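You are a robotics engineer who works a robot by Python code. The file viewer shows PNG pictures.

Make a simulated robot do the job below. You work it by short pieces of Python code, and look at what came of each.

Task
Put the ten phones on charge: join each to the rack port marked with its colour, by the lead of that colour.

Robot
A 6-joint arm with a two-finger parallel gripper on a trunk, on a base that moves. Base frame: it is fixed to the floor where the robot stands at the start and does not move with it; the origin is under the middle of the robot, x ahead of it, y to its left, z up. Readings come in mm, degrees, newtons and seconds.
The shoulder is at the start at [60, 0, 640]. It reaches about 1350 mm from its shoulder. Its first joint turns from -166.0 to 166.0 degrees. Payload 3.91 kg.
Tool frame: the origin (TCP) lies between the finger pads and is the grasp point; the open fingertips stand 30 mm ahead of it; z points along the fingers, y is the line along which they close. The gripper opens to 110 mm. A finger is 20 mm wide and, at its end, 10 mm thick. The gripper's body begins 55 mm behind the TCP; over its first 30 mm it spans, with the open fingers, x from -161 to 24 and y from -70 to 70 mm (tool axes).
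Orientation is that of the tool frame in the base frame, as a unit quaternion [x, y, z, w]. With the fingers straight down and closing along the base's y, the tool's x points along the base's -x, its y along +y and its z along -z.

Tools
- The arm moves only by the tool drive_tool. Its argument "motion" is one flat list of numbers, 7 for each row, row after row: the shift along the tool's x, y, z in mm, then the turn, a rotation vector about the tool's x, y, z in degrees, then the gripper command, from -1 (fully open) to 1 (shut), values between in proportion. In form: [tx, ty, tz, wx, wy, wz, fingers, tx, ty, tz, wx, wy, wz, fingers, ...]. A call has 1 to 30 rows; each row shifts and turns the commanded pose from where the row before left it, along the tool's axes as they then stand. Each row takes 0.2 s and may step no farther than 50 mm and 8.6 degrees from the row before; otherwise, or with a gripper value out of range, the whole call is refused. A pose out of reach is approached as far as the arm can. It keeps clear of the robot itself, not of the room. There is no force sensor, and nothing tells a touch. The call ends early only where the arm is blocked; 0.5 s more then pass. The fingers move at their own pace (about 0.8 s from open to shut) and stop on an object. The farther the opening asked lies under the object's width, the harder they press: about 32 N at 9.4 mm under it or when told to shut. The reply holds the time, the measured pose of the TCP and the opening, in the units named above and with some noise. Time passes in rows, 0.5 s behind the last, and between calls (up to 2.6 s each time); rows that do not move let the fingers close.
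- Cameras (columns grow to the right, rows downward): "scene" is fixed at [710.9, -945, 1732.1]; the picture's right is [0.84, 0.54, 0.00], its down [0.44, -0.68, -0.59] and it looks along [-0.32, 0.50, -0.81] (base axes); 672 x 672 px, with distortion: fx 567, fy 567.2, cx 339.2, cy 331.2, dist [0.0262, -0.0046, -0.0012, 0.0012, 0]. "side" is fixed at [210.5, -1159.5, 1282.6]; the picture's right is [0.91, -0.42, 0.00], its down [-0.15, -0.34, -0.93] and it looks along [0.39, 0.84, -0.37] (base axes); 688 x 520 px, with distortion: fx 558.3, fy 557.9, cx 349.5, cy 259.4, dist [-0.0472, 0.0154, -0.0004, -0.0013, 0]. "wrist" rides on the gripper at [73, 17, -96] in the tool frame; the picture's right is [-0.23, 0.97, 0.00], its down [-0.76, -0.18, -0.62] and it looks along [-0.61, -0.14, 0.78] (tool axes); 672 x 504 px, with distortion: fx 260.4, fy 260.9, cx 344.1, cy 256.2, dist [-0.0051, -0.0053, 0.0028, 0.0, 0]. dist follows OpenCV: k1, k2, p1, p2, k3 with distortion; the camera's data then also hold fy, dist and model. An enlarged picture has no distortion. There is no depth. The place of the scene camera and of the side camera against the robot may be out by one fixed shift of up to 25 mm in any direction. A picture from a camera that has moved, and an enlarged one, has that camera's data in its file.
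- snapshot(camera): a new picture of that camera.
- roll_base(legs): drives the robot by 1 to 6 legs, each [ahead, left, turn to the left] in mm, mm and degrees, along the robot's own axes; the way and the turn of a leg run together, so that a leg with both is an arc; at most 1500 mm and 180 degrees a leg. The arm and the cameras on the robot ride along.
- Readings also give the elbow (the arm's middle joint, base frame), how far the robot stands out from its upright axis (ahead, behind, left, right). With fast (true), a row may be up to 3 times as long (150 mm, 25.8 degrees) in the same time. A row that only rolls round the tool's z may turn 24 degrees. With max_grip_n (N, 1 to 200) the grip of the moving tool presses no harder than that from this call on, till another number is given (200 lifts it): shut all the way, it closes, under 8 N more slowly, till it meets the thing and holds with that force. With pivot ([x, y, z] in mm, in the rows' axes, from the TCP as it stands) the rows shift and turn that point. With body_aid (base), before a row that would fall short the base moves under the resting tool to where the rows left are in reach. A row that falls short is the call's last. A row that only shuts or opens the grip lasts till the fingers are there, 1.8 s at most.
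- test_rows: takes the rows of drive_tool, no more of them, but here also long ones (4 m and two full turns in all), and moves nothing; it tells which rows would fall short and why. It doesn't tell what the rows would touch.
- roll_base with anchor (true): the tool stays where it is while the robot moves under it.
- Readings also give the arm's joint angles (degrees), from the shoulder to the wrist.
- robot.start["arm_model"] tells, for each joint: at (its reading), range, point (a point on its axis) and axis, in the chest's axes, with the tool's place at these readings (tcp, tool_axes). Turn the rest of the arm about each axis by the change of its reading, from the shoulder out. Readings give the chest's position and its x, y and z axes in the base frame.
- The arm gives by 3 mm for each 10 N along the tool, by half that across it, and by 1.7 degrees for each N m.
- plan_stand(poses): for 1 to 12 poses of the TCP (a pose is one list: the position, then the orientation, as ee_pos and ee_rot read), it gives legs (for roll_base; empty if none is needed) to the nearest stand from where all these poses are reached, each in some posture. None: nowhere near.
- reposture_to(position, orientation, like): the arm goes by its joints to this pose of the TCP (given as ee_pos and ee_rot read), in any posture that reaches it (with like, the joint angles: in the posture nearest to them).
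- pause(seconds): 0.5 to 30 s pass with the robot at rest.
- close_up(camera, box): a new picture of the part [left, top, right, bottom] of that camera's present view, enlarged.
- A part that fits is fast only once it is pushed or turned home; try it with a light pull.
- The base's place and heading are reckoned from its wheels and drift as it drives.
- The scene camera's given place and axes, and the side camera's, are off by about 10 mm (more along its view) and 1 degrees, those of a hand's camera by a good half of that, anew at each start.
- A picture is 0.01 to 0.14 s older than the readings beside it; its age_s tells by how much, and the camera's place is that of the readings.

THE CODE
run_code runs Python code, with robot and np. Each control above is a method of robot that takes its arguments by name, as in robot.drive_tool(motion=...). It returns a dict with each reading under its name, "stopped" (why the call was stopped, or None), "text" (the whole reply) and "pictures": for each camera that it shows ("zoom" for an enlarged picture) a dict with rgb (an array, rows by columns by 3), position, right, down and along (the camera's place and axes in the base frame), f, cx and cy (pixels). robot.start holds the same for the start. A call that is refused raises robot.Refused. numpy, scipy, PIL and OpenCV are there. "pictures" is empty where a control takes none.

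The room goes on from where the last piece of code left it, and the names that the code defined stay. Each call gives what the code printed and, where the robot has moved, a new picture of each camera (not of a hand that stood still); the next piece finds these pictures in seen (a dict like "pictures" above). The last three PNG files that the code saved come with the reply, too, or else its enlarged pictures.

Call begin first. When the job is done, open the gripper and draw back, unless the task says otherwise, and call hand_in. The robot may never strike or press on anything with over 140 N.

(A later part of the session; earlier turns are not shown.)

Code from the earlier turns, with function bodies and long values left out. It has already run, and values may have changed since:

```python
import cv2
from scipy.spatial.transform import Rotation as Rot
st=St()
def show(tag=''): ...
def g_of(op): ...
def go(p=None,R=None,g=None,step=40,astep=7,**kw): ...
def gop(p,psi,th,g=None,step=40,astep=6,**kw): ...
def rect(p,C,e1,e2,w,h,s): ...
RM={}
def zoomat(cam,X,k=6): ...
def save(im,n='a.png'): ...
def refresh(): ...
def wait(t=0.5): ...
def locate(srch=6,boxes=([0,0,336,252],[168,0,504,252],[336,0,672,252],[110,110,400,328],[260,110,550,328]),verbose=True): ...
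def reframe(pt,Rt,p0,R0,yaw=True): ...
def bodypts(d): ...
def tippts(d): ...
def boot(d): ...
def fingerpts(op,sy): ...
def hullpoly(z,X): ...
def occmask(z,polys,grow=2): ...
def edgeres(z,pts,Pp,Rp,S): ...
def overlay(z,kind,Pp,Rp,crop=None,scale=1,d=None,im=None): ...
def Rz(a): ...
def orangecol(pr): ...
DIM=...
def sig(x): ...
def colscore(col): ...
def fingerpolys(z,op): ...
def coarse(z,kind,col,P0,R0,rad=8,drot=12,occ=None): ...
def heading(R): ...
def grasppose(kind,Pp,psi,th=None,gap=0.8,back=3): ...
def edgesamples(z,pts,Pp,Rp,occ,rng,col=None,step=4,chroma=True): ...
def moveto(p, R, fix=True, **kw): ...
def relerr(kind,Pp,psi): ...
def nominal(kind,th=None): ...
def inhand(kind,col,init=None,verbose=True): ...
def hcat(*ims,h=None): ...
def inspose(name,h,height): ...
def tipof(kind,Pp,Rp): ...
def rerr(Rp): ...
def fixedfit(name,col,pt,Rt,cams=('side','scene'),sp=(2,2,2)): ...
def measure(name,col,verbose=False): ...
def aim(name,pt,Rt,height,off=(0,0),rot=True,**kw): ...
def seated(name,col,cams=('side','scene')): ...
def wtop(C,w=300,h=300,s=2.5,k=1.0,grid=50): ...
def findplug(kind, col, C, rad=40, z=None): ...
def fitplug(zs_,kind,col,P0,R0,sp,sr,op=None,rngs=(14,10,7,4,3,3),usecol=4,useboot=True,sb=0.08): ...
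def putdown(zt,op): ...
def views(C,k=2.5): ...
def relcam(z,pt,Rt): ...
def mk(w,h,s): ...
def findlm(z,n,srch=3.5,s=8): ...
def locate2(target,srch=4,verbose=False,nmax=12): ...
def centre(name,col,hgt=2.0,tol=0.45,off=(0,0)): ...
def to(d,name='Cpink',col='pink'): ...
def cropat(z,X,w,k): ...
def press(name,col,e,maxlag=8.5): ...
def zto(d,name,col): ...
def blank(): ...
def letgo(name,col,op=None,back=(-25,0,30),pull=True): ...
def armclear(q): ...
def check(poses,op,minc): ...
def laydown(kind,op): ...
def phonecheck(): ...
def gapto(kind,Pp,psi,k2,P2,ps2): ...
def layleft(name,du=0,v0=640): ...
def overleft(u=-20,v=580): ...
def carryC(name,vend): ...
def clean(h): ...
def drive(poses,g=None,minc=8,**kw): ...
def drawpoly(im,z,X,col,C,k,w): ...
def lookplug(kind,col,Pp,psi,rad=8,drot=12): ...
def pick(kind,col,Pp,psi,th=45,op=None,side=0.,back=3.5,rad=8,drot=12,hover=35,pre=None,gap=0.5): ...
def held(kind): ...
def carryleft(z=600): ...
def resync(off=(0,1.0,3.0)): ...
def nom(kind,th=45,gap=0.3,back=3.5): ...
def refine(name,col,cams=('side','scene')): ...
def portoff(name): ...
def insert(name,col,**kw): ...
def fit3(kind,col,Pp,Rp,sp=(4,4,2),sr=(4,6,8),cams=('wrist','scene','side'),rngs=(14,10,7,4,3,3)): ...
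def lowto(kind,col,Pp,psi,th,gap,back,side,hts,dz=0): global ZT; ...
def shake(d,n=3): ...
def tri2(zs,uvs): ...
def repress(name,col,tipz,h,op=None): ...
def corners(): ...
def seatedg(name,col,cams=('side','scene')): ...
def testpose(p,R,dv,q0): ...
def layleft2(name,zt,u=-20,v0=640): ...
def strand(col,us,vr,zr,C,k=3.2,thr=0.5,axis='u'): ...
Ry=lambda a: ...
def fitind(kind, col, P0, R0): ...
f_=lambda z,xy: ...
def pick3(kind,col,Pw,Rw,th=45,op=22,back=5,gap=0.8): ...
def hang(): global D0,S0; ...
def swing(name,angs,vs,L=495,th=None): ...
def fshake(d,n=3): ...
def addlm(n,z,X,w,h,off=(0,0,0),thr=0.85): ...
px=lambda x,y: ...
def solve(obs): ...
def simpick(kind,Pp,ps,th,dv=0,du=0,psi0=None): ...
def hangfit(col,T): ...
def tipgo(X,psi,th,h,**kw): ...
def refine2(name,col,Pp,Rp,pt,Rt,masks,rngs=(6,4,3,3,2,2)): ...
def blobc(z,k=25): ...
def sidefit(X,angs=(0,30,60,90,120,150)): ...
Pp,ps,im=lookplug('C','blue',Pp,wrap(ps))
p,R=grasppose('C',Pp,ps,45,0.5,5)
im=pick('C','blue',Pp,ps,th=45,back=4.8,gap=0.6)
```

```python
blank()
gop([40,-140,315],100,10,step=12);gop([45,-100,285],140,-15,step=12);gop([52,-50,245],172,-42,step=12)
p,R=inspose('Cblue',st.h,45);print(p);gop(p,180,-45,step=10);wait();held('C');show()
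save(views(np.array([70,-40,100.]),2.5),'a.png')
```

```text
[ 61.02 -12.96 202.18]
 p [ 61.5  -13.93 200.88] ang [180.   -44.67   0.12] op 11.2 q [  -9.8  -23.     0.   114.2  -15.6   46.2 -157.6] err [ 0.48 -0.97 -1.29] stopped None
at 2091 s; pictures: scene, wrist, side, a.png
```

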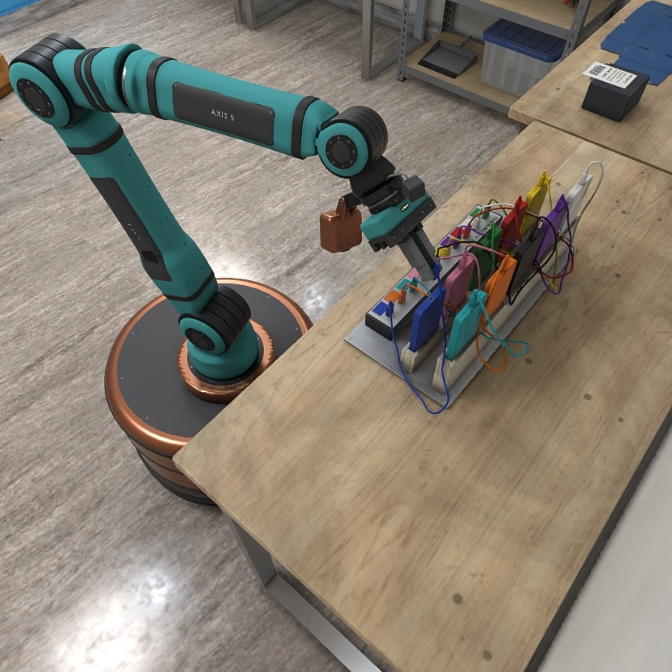

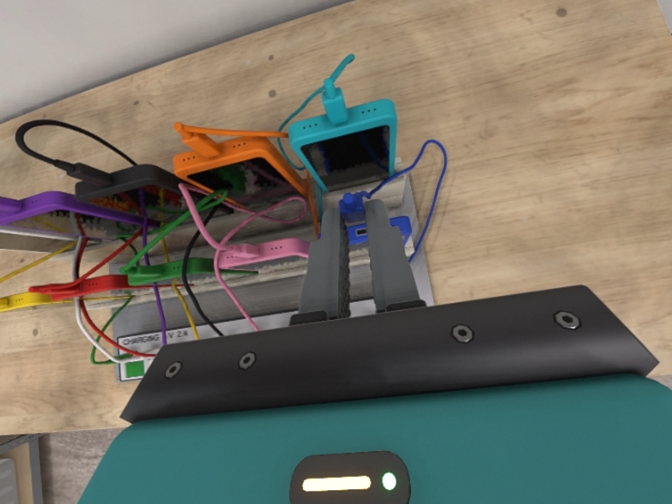

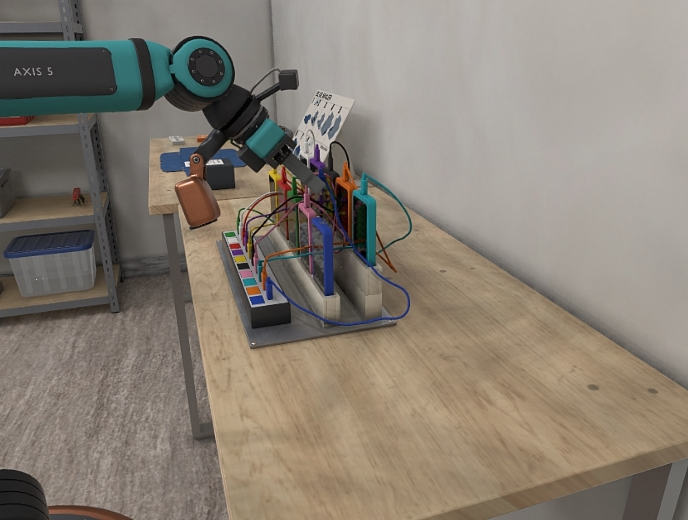

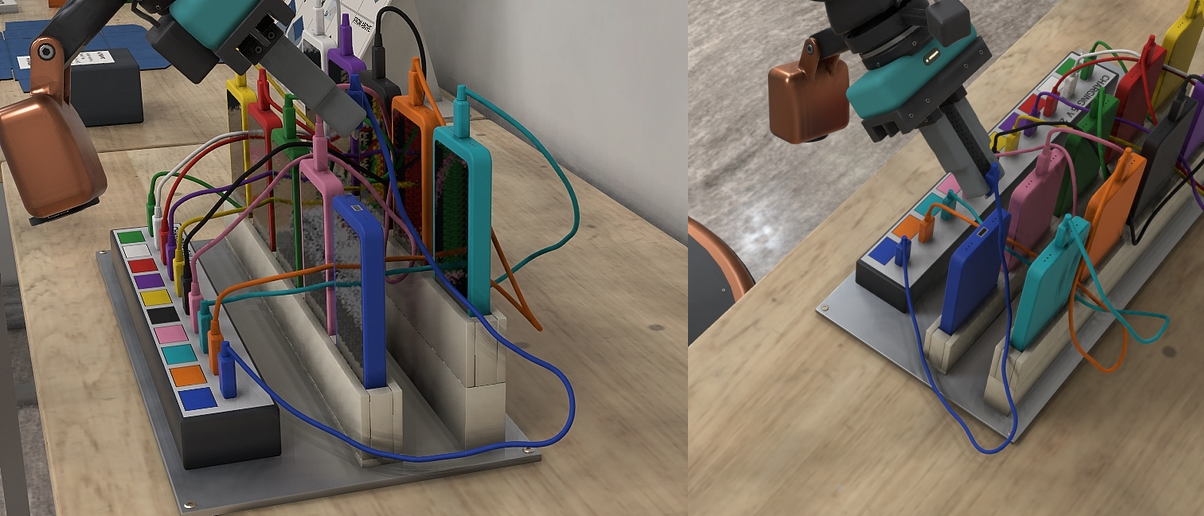

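```python
blank()
p,R=inspose('Cblue',st.h,22);go(p,R,step=8);wait()
pt,Rt=locate2('Cblue',verbose=True)
Pp=pt+Rt@st.h[0];Rp=Rt@st.h[1]
zs_=[relcam(zoomat('wrist',st.p+st.R@st.h[0],6),pt,Rt)]+[zoomat(c,Pp,6) for c in('side','scene')]
save(np.hstack([overlay(z,'C',Pp,Rp,crop=330 if k==0 else 200,scale=1.5 if k==0 else 2.475) for k,z in enumerate(zs_)]),'a.png');print(rerr(Rp));phonecheck()
```

```text
marks ['Dpink-1', 'Dteal-1', 'Dteal1', 'Dred-1', 'K1', 'TH', 'Sgreen', 'K0', 'TK1', 'TK2'] e [1.36 0.08 0.83 1.21 0.55 1.17 0.63 1.15 0.83 0.3 ] dp [0.27 0.23 1.75] dr [ 0.01  0.05 -0.  ]
[ 0.23  0.31 -0.02]
blue [-0.04  0.07]; pink [0.11 0.1 ]; green [ 0.05 -0.01]; red [ 0.05 -0.39]; yellow [-0.43  0.34]; teal [-0.1   0.19]; orange [-0.32  0.32]; black None; purple [-0.14 -0.12]; white [ 0.32 -0.06];
at 2093 s; pictures: scene, wrist, side, a.png
```

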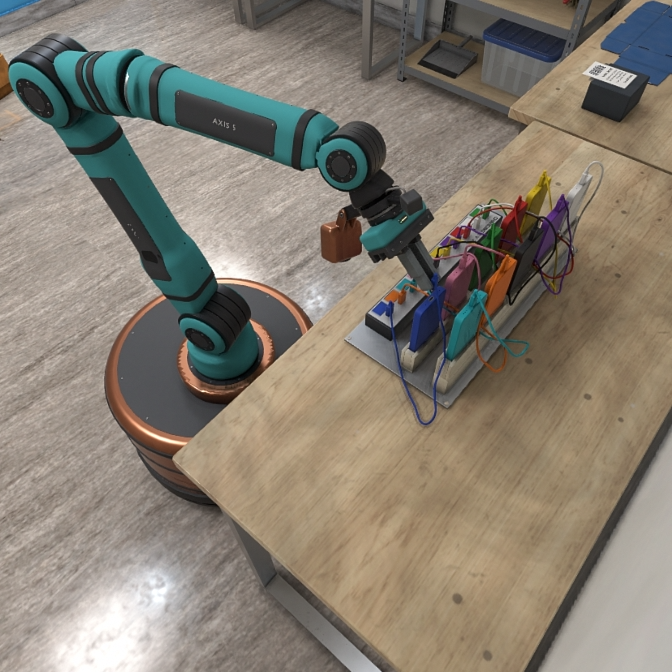

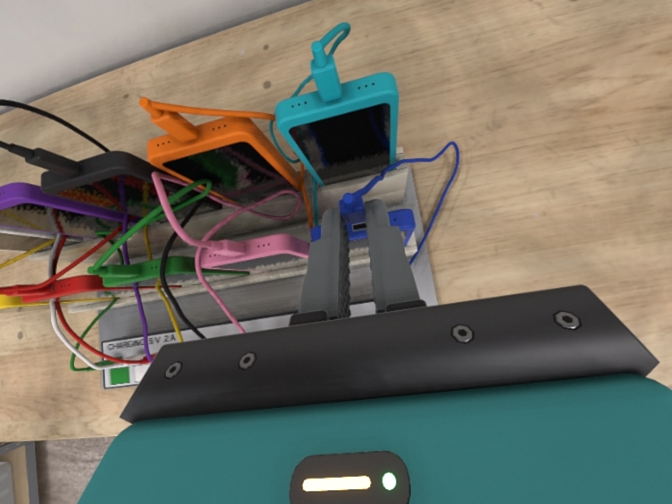

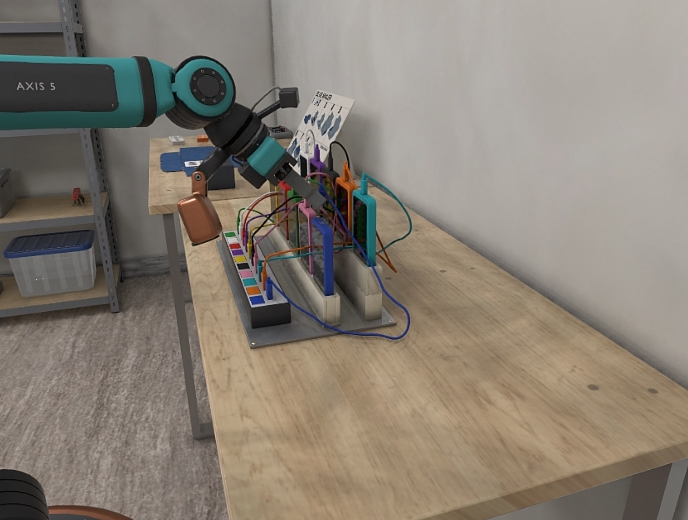

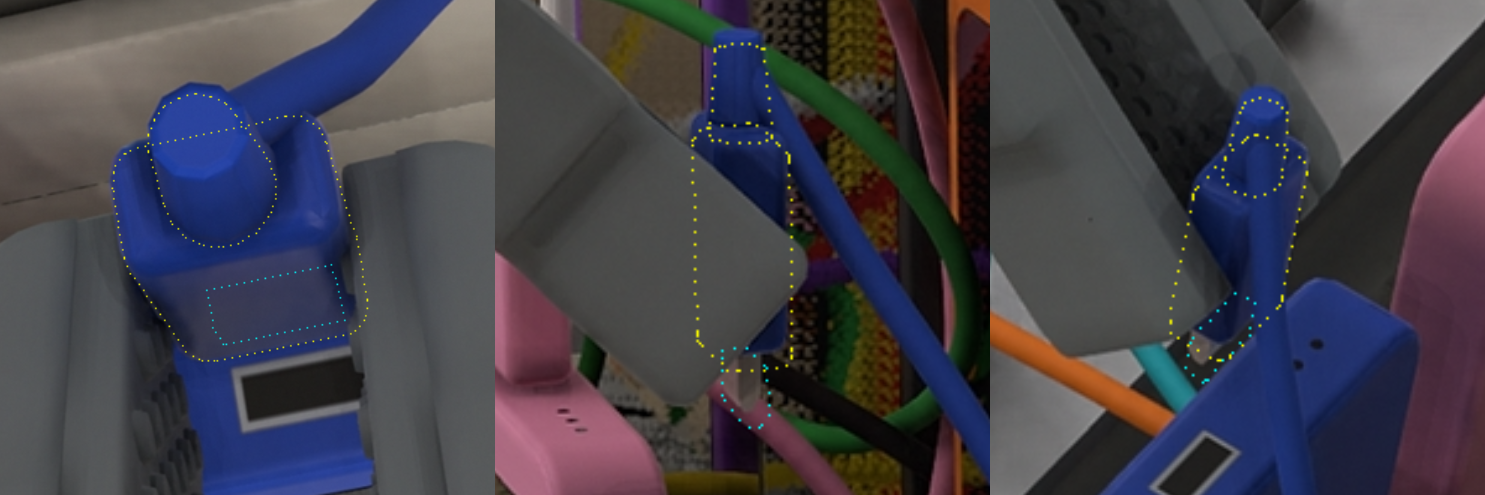

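```python
blank()
P1=Pp+Rp@np.array([-1.8,0,0.3]);R1=Rp@Rot.from_rotvec([0,np.radians(-1.0),0]).as_matrix()
print(rerr(R1))
dy=[8,18,14]
masks=[[(225,85+dy[0]),(400,-10),(460,-10),(380,100),(300,125+dy[0]),(262,160)],[(758,70+dy[1]),(775,60+dy[1]),(900,290),(870,300),(775,160)],[(1243,150),(1280,150),(1315,495),(1270,495)]]
im=refine2('Cblue','blue',P1,R1,pt,Rt,masks,rngs=(8,6,4,3,3,2));save(im,'a.png');corners();print(st.h[0],rerr(Rt@st.h[1]))
```

```text
[ 0.23  1.31 -0.02]
  refine x [-0.2   0.1   0.13  0.09  0.46 -0.17 -0.07 -0.06  0.  ] [44, 39, 31] 0.27
finger corners in plug frame [[13.4, -0.1, 10.3], [-0.9, -0.1, -3.6]]
[ 6.81  0.14 28.07] [ 0.39  0.85 -0.12]
at 2093 s; pictures: a.png
```

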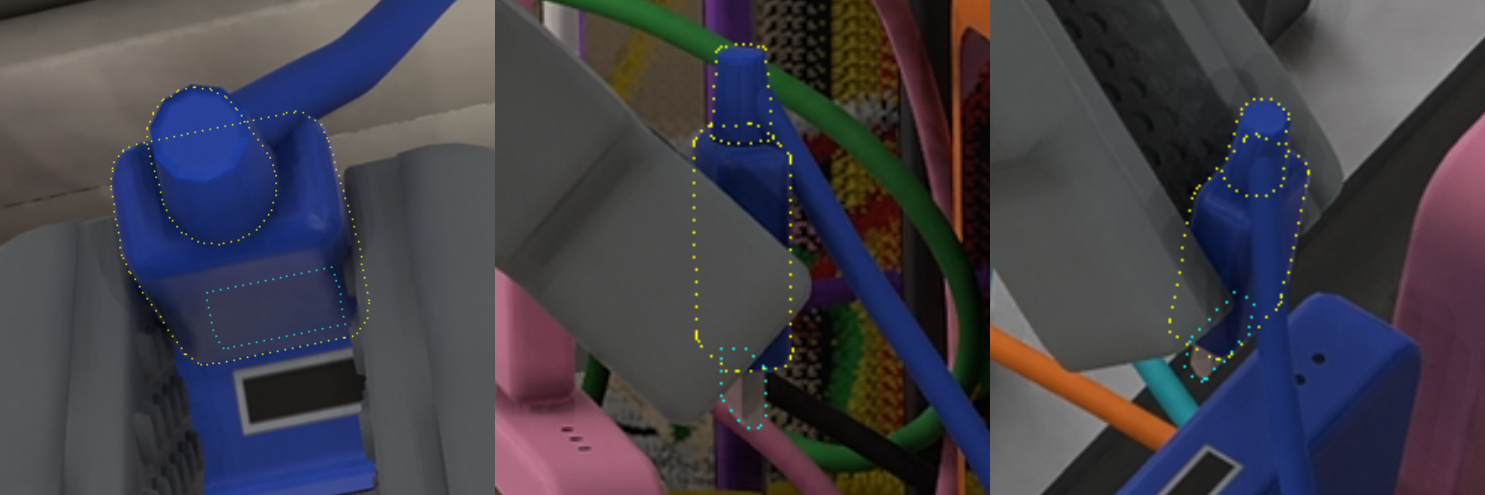

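```python
blank()
st.h0=st.h
im=insert('Cblue','blue');save(im,'a.png');show();phonecheck()
```

```text
port offset [[-0.08, 0.16], [-0.0, -0.02]]
  wrist: tip [-0.08 -1.09 22.34] rot [ 0.39  0.85 -0.12]
  wrist: tip [-0.72  0.01  8.38] rot [-0.18 -0.15 -0.15]
  wrist: tip [-0.54 -0.14  3.39] rot [-0.17 -0.15 -0.14]
  wrist: tip [-0.04 -0.32  2.1 ] rot [-0.17 -0.16 -0.15]
cmd -5.0  wrist: tip [-0.99  0.03 -1.92] rot [-0.15 -0.65 -0.09]
cmd -9.5  wrist: tip [-0.62  0.   -5.08] rot [-0.27 -0.78 -0.19]
cmd -11.5  wrist: tip [-0.76 -0.18 -6.22] rot [-0.12 -0.9  -0.12]
cmd -13.5  wrist: tip [-1.72 -0.17 -6.27] rot [-0.04 -1.13 -0.18]
cmd -4.6  wrist: tip [-0.55  0.76 -5.  ] rot [-0.2  -0.04 -0.15]
   plug rose 1.3, phone about 2.7
seated? Cblue tip [ 0.03  0.42 -6.47] rot [ 0.13 -0.74  0.02] 166 0.35
 p [ 24.81 -11.51 184.07] ang [-179.97  -46.1     0.25] op 19.3 q [ -12.1  -26.9    0.   118.7  -18.8   45.2 -153.8] err [ 0.21 -0.09 -2.86] stopped None
blue [ 0.02 -0.18]; pink [0.11 0.1 ]; green [ 0.05 -0.01]; red [ 0.06 -0.39]; yellow [-0.43  0.34]; teal [-0.1   0.19]; orange [-0.32  0.32]; black None; purple [-0.14 -0.12]; white [ 0.32 -0.06];
at 2108 s; pictures: scene, wrist, side, a.png
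```

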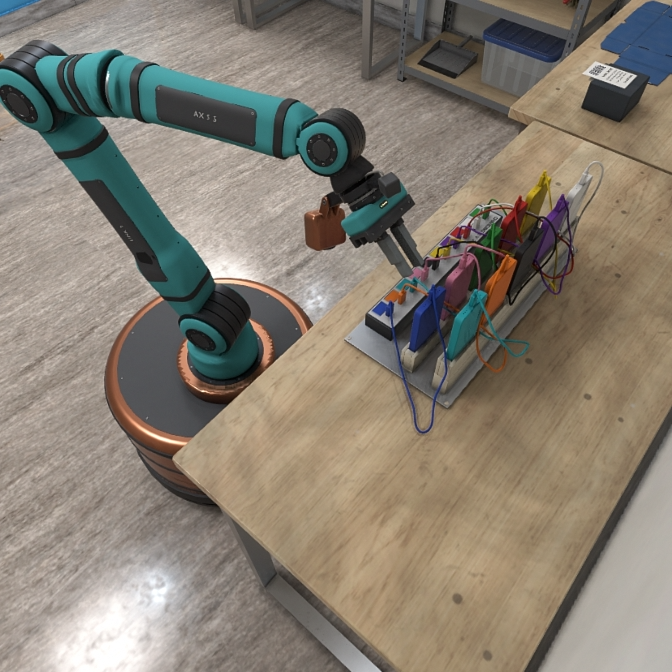

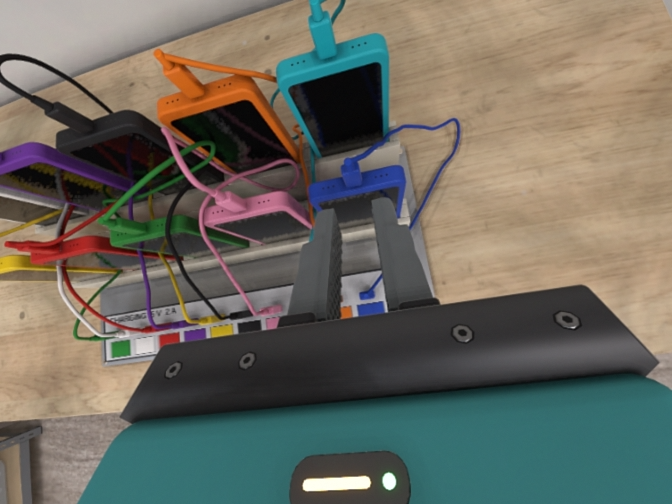

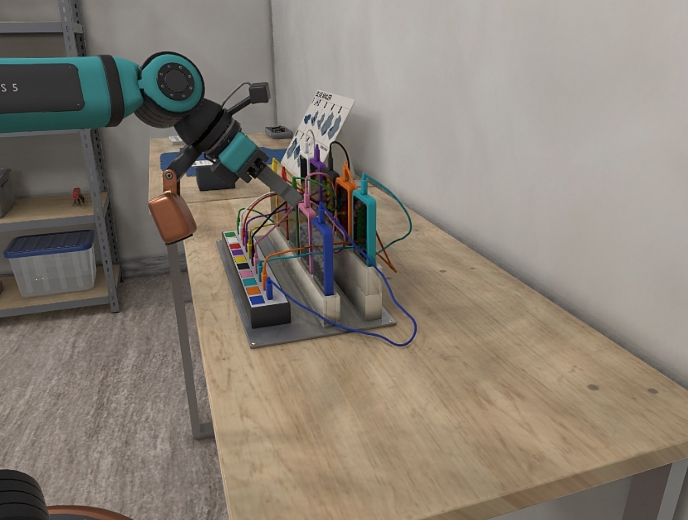

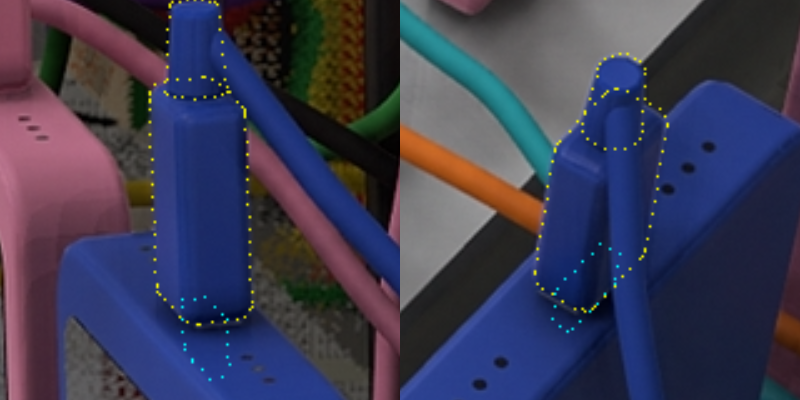

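```python
blank()
gop([-60,-13,260],180,-45,step=15);gop([-60,-200,330],100,10);wait()
order=['blue','pink','green','red','yellow','teal','orange','black','purple','white']
def sheet(kind,cam,w=110,k=2.6):
    ims=[]
    for c in order:
        X=RM[kind+c]+[0,0,10];im=cropat(zoomat(cam,X,6),X,w,k).copy();cv2.putText(im,kind+c,(4,16),0,0.5,(255,255,0),1);ims.append(im)
    return np.vstack([np.hstack(ims[:5]),np.hstack(ims[5:])])
save(sheet('C','side'),'a.png');save(sheet('C','scene'),'b.png')
for c in order:
    for kd in 'CA':
        try: seated(kd+c,c)
        except Exception as e: print(kd,c,'err',e)
phonecheck()
```

```text
seated? Cblue tip [-0.03  0.35 -6.47] rot [-0.01 -0.6   0.24] 166 0.35
seated? Ablue tip [ 0.06  0.13 -9.02] rot [ 0.92 -0.52  0.06] 189 0.18
seated? Cpink tip [ 0.08  0.09 -6.57] rot [ 0.05 -0.27  0.53] 158 0.33
seated? Apink tip [ 0.26 -0.38 -8.86] rot [-0.38 -1.25  1.39] 133 0.21
seated? Cgreen tip [-0.06  0.24 -7.04] rot [ 0.68 -0.11 -0.49] 148 0.32
seated? Agreen tip [ 0.27 -0.21 -8.79] rot [ 0.18 -0.18  1.25] 137 0.25
seated? Cred tip [ 0.01 -0.01 -6.47] rot [ 0.6  -0.13  0.74] 150 0.4
seated? Ared tip [ 0.24  0.06 -9.11] rot [-0.29  0.07  1.17] 143 0.26
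seated? Cyellow tip [-0.59 -0.36 -6.7 ] rot [-2.16  0.17  0.55] 143 0.39
seated? Ayellow tip [ 0.24 -0.09 -9.07] rot [-0.73 -0.49  1.72] 144 0.33
seated? Cteal tip [-0.06  0.45 -6.71] rot [ 0.48 -0.42 -0.91] 175 0.21
seated? Ateal tip [ 0.06  0.69 -9.09] rot [ 1.24 -0.82  0.55] 135 0.3
seated? Corange tip [-0.51  0.09 -6.51] rot [-0.61  0.36 -0.44] 168 0.43
seated? Aorange tip [ 0.22  0.37 -9.1 ] rot [ 0.54 -0.55  0.68] 151 0.31
seated? Cblack tip [-0.17  0.35 -6.95] rot [0.04 0.25 0.35] 164 0.17
seated? Ablack tip [ 0.07 -0.28 -9.36] rot [-0.94 -0.05  0.54] 166 0.26
seated? Cpurple tip [-0.3   0.45 -6.89] rot [0.31 0.1  0.69] 161 0.31
seated? Apurple tip [ 0.15  0.16 -8.95] rot [ 0.47 -0.74  0.49] 130 0.37
seated? Cwhite tip [ 0.28  0.78 -6.8 ] rot [ 2.07 -0.1  -0.26] 140 0.29
seated? Awhite tip [ 0.02  0.42 -9.3 ] rot [ 0.33  0.1  -0.07] 149 0.26
blue [ 0.03 -0.18]; pink [0.11 0.1 ]; green [ 0.05 -0.01]; red [ 0.06 -0.39]; yellow [-0.43  0.34]; teal [-0.1   0.19]; orange [-0.31  0.32]; black None; purple [-0.14 -0.12]; white [ 0.32 -0.06];
at 2115 s; pictures: scene, wrist, side, a.png, b.png
```

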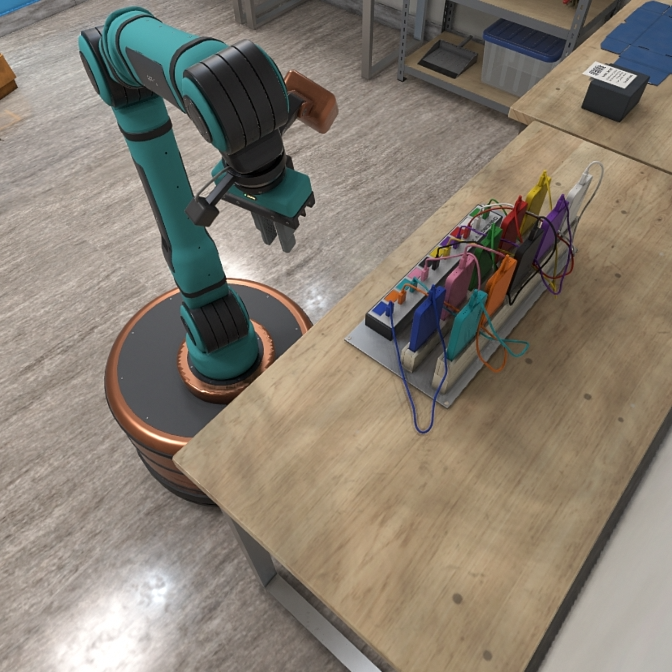

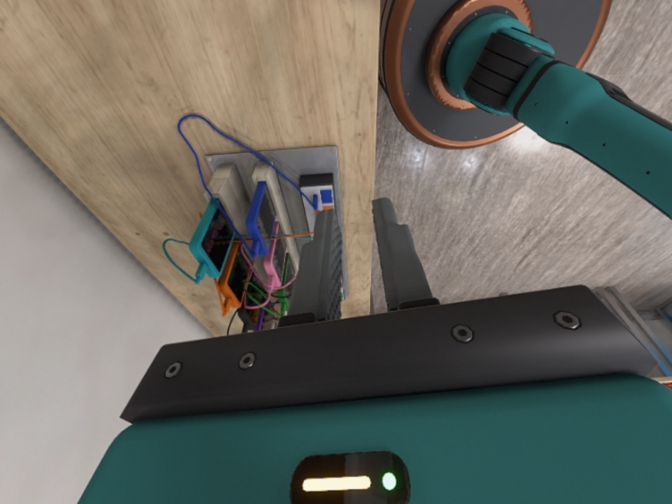

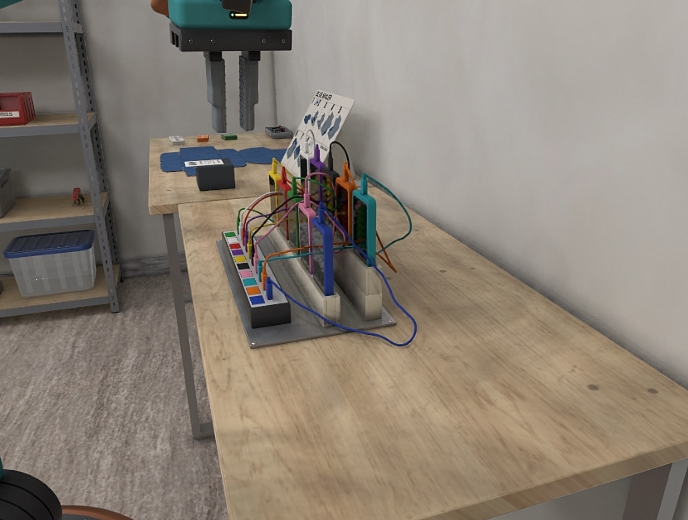

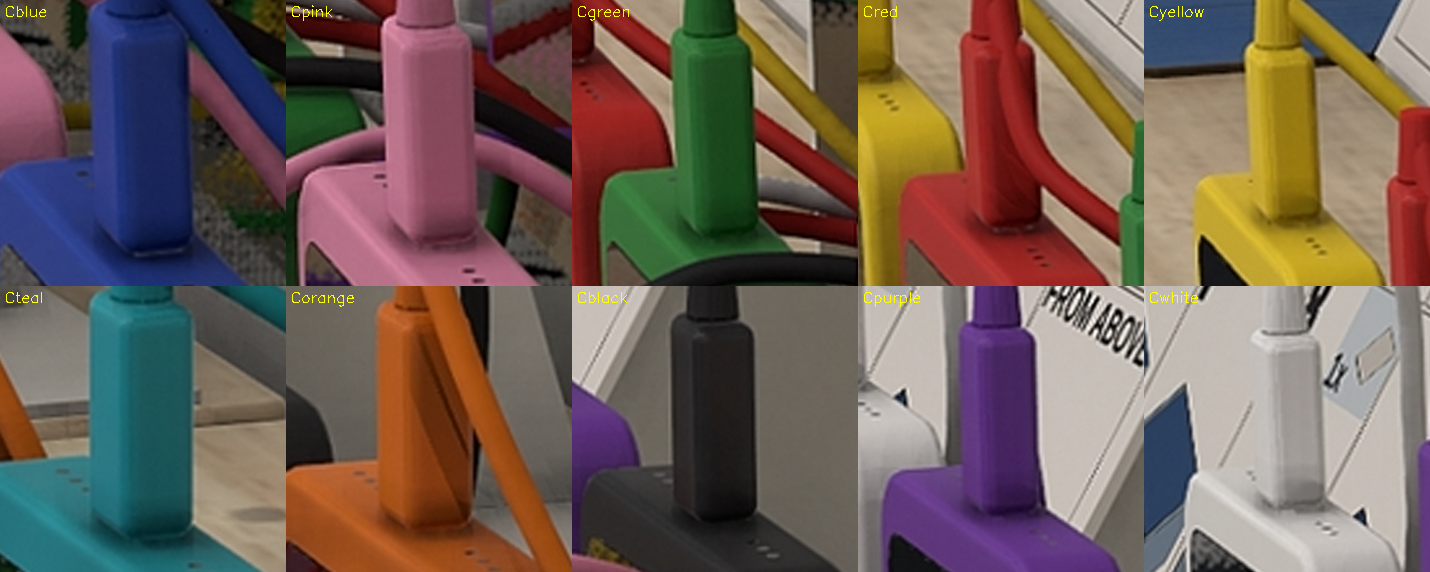

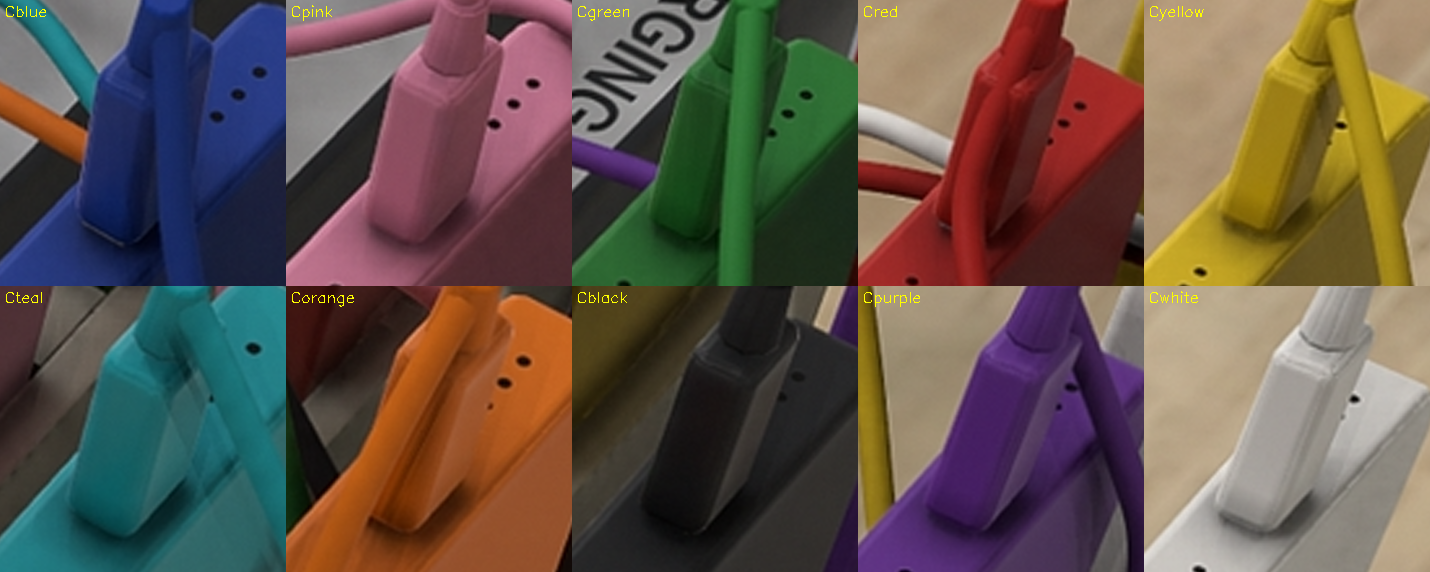

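```python
blank()
def level(name,w=26,h=20,s=12):
    refresh();X=RM[name]+[0,0,3.]
    z=zoomat('wrist',X,6);d=X-z['position'];dist=np.linalg.norm(d);el=np.degrees(np.arcsin(-d[2]/dist));d[2]=0;d/=np.linalg.norm(d)
    im=rect(z,X,np.cross(d,[0,0,1.]),np.array([0,0,-1.]),w,h,s).copy();cv2.putText(im,'%s el %.0f d %.0f'%(name,el,dist),(4,14),0,0.45,(255,255,0),1);return im
gop([-45,-150,200],90,45,g=g_of(19));ims=[]
for c in order[:2]:
    gop([-40,RM['C'+c][1]-20,118],90,45,step=20);wait();ims.append(level('C'+c,s=20));show()
save(np.hstack(ims),'a.png')
```

```text
p [-40.97 -33.69 116.92] ang [90.01 44.84  0.31] op 19.3 q [  15.7  -19.3    0.   120.5   44.    88.8 -104.6] err [-0.97 -0.69 -1.08] stopped None
 p [-38.93  59.14 116.58] ang [90.01 44.81  0.22] op 19.3 q [  2.2 -19.8   0.  120.8  45.6  79.5 -95. ] err [ 1.07  0.14 -1.42] stopped None
at 2121 s; pictures: scene, wrist, side, a.png
```

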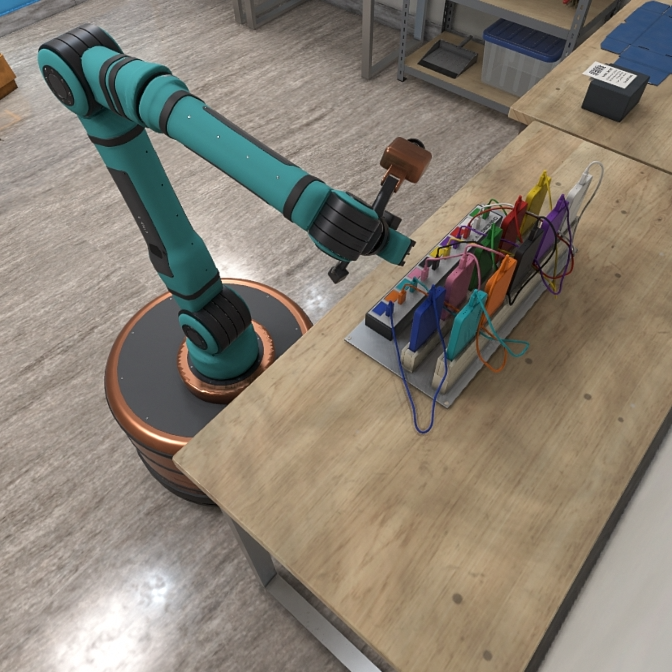

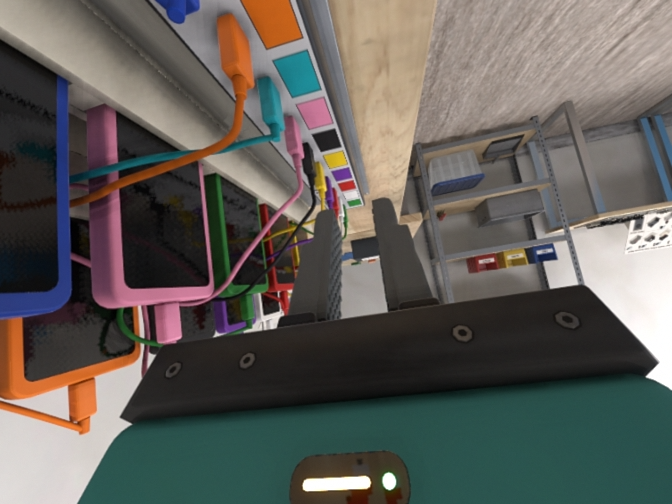

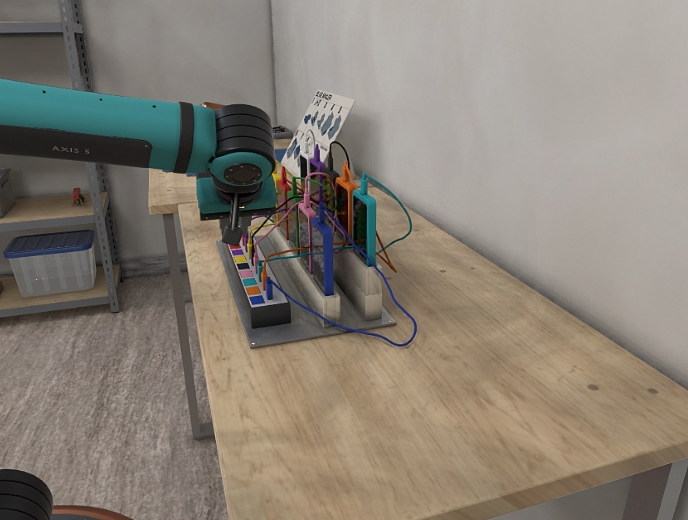

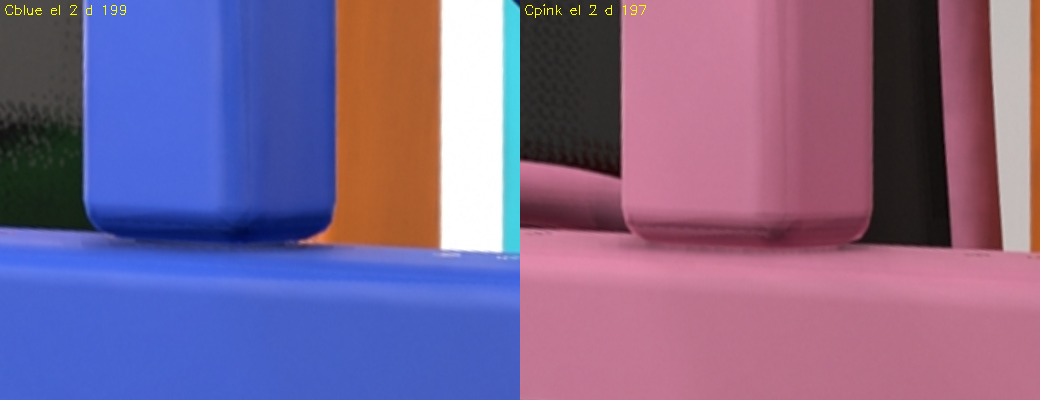

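```python
blank()
ims=[level('Cpink',s=13)]
for c in order[2:5]:
    gop([-52,RM['C'+c][1]-25,120],90,45,step=20);wait();ims.append(level('C'+c,s=13))
row1=np.hstack(ims);ims=[]
for c in order[5:][::-1]:
    gop([-50,RM['C'+c][1]-25-(20 if c=='white' else 0),166],80,45,step=20);wait();ims.append(level('C'+c,s=13))
save(row1,'a.png');save(np.hstack(ims),'b.png')
```

```text
at 2137 s; pictures: scene, wrist, side, a.png, b.png
```

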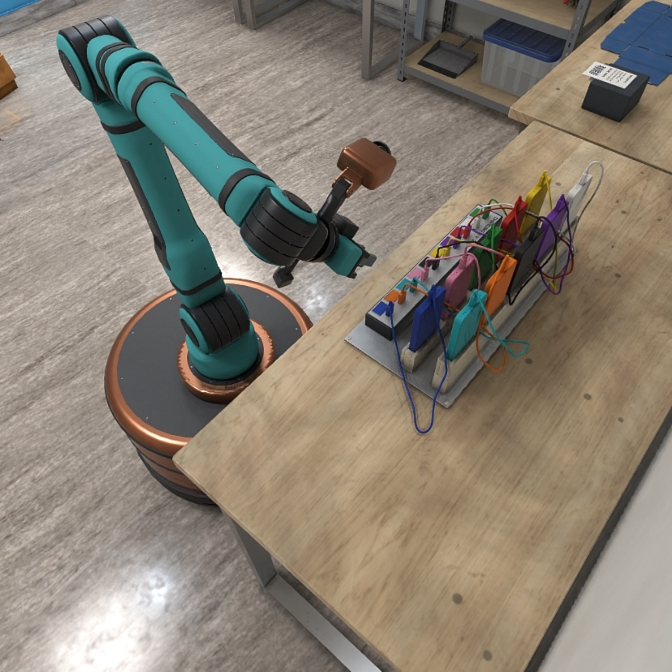

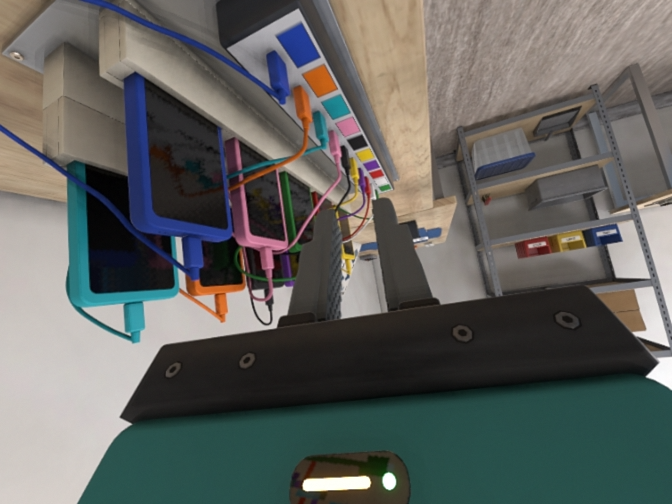

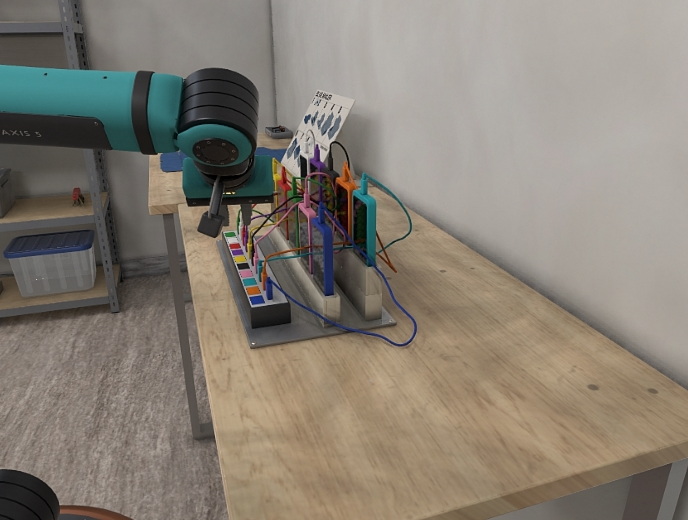

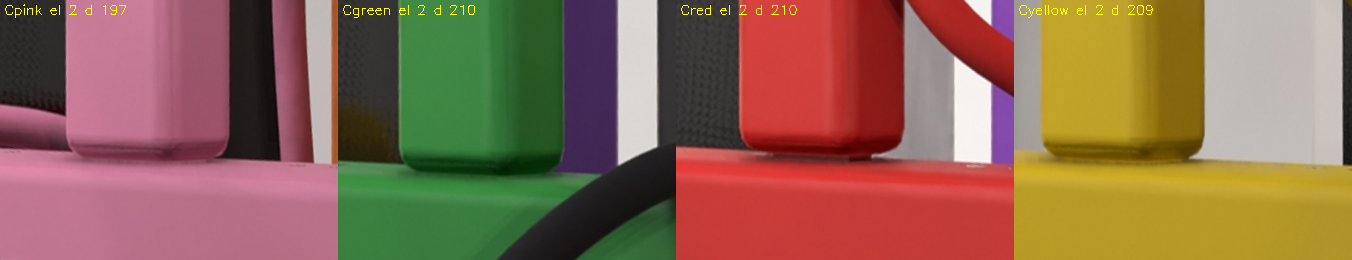

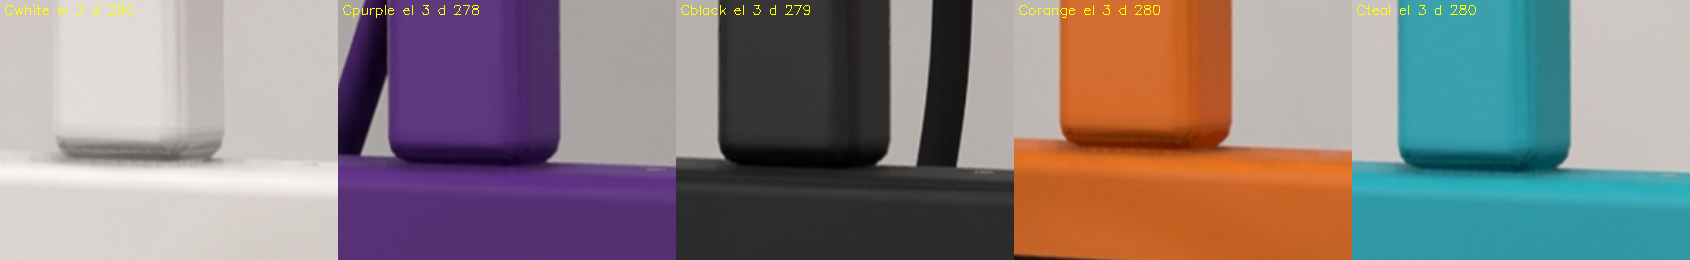

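```python
blank()
print(boot(DIM['C'])[:,0].min())
def topover(name,psi):
    top=RM[name]+[0,0,24+8.5+0.4]
    gop(top+[0,0,30+40],psi,0,g=g_of(1.0),step=25);wait()
    gop(top+[0,0,30+8],psi,0,step=8);wait()
    for k in range(2):
        pt,Rt=locate2(name);tip=pt+Rt@np.array([0,0,30.]);e=tip-top;print(' tip above boot',e)
        if k==0: go(st.cp+np.array([0,0,4.])-e,step=4);wait()
    return top,e
gop([-40,60,270],120,10,step=25);gop([20,240,270],170,0,step=25)
top,e=topover('Cred',170);show()
save(np.hstack([cropat(zoomat(c,top,6),top,200,2.5) for c in('side','scene')]),'a.png')
```

```text
-21.0
 tip above boot [ 2.09 -1.65  5.9 ]
 tip above boot [ 0.29 -0.16  4.51]
 p [ 84.53 263.39 188.4 ] ang [170.01  -0.09   0.32] op 0.1 q [ -30.2    4.     0.    84.6   -0.2   91.4 -133.8] err [ 0.42 -1.26 -2.4 ] stopped None
at 2147 s; pictures: scene, wrist, side, a.png
```

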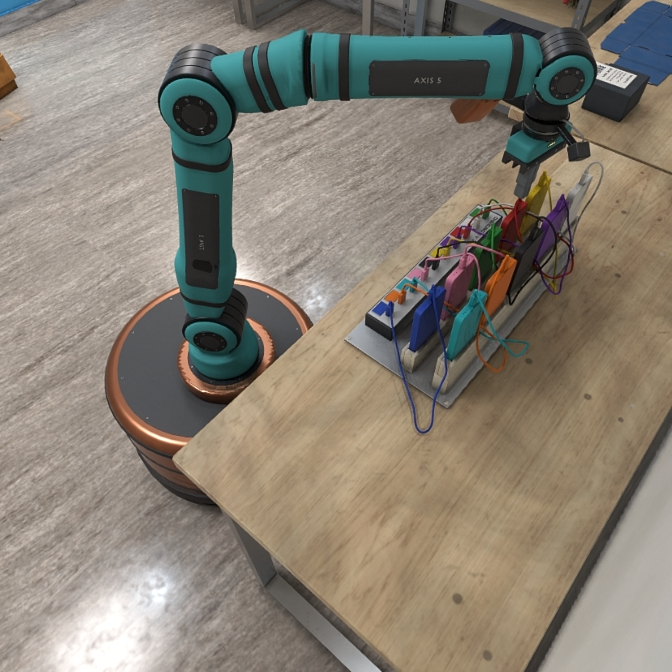

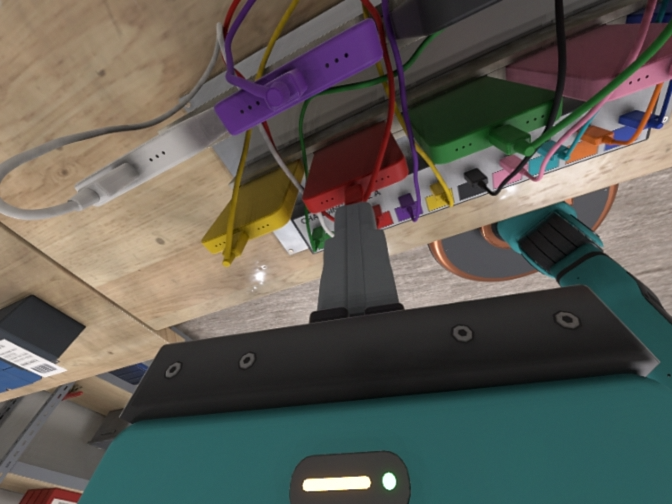

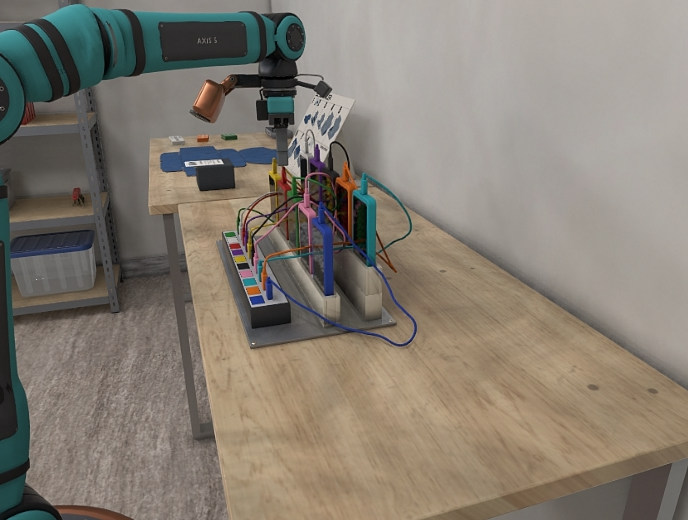

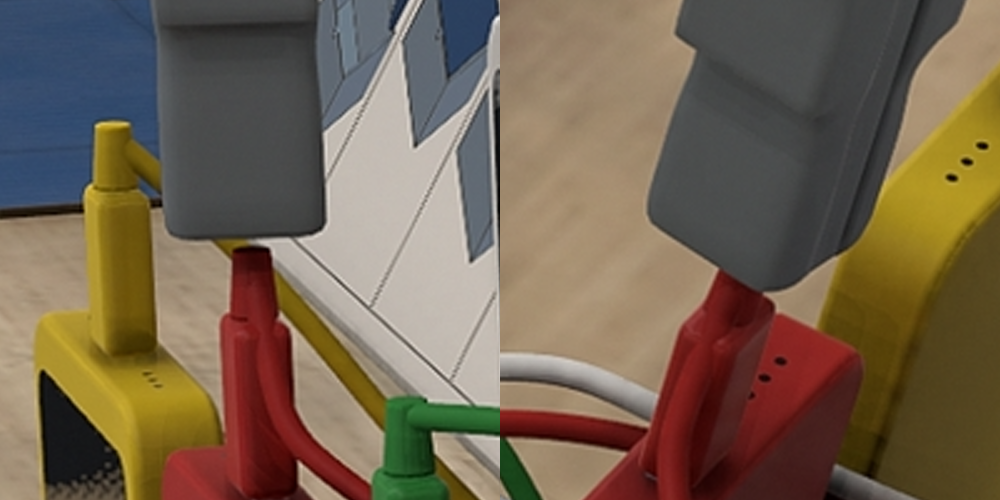

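```python
blank()
def toppress(name,top,e,ds=(0,-2.5,-5,-7)):
    z0=st.cp[2]-e[2];ims=[];X=RM[name]+[0,0,18]
    for d in ds:
        go([st.cp[0],st.cp[1],z0+d],step=1.5,minc=0);wait();pt,Rt=locate2(name);t=pt+Rt@np.array([0,0,30.])-top;print('cmd',d,'tip',t)
        ims.append(cropat(zoomat('side',X,6),X,150,2))
        if t[2]<-5: break
    go([st.cp[0],st.cp[1],z0+3],step=2,minc=0);go(st.cp+[0,0,50],step=15);wait()
    ims.append(cropat(zoomat('side',X,6),X,150,2));seated(name,name[1:]);return np.hstack(ims)
save(toppress('Cred',top,e),'a.png');phonecheck()
```

```text
cmd 0 tip [ 0.4  -0.34  1.73]
cmd -2.5 tip [ 0.41 -0.1   1.68]
cmd -5 tip [0.2  0.03 1.19]
cmd -7 tip [-0.04 -0.14  1.08]
seated? Cred tip [ 0.04  0.26 -7.02] rot [0.91 0.05 0.36] 151 0.37
blue [ 0.03 -0.18]; pink [0.11 0.1 ]; green [ 0.05 -0.01]; red [ 0.09 -0.38]; yellow [-0.43  0.34]; teal [-0.1   0.19]; orange [-0.31  0.32]; black None; purple [-0.14 -0.12]; white [ 0.32 -0.06];
at 2155 s; pictures: scene, wrist, side, a.png
```

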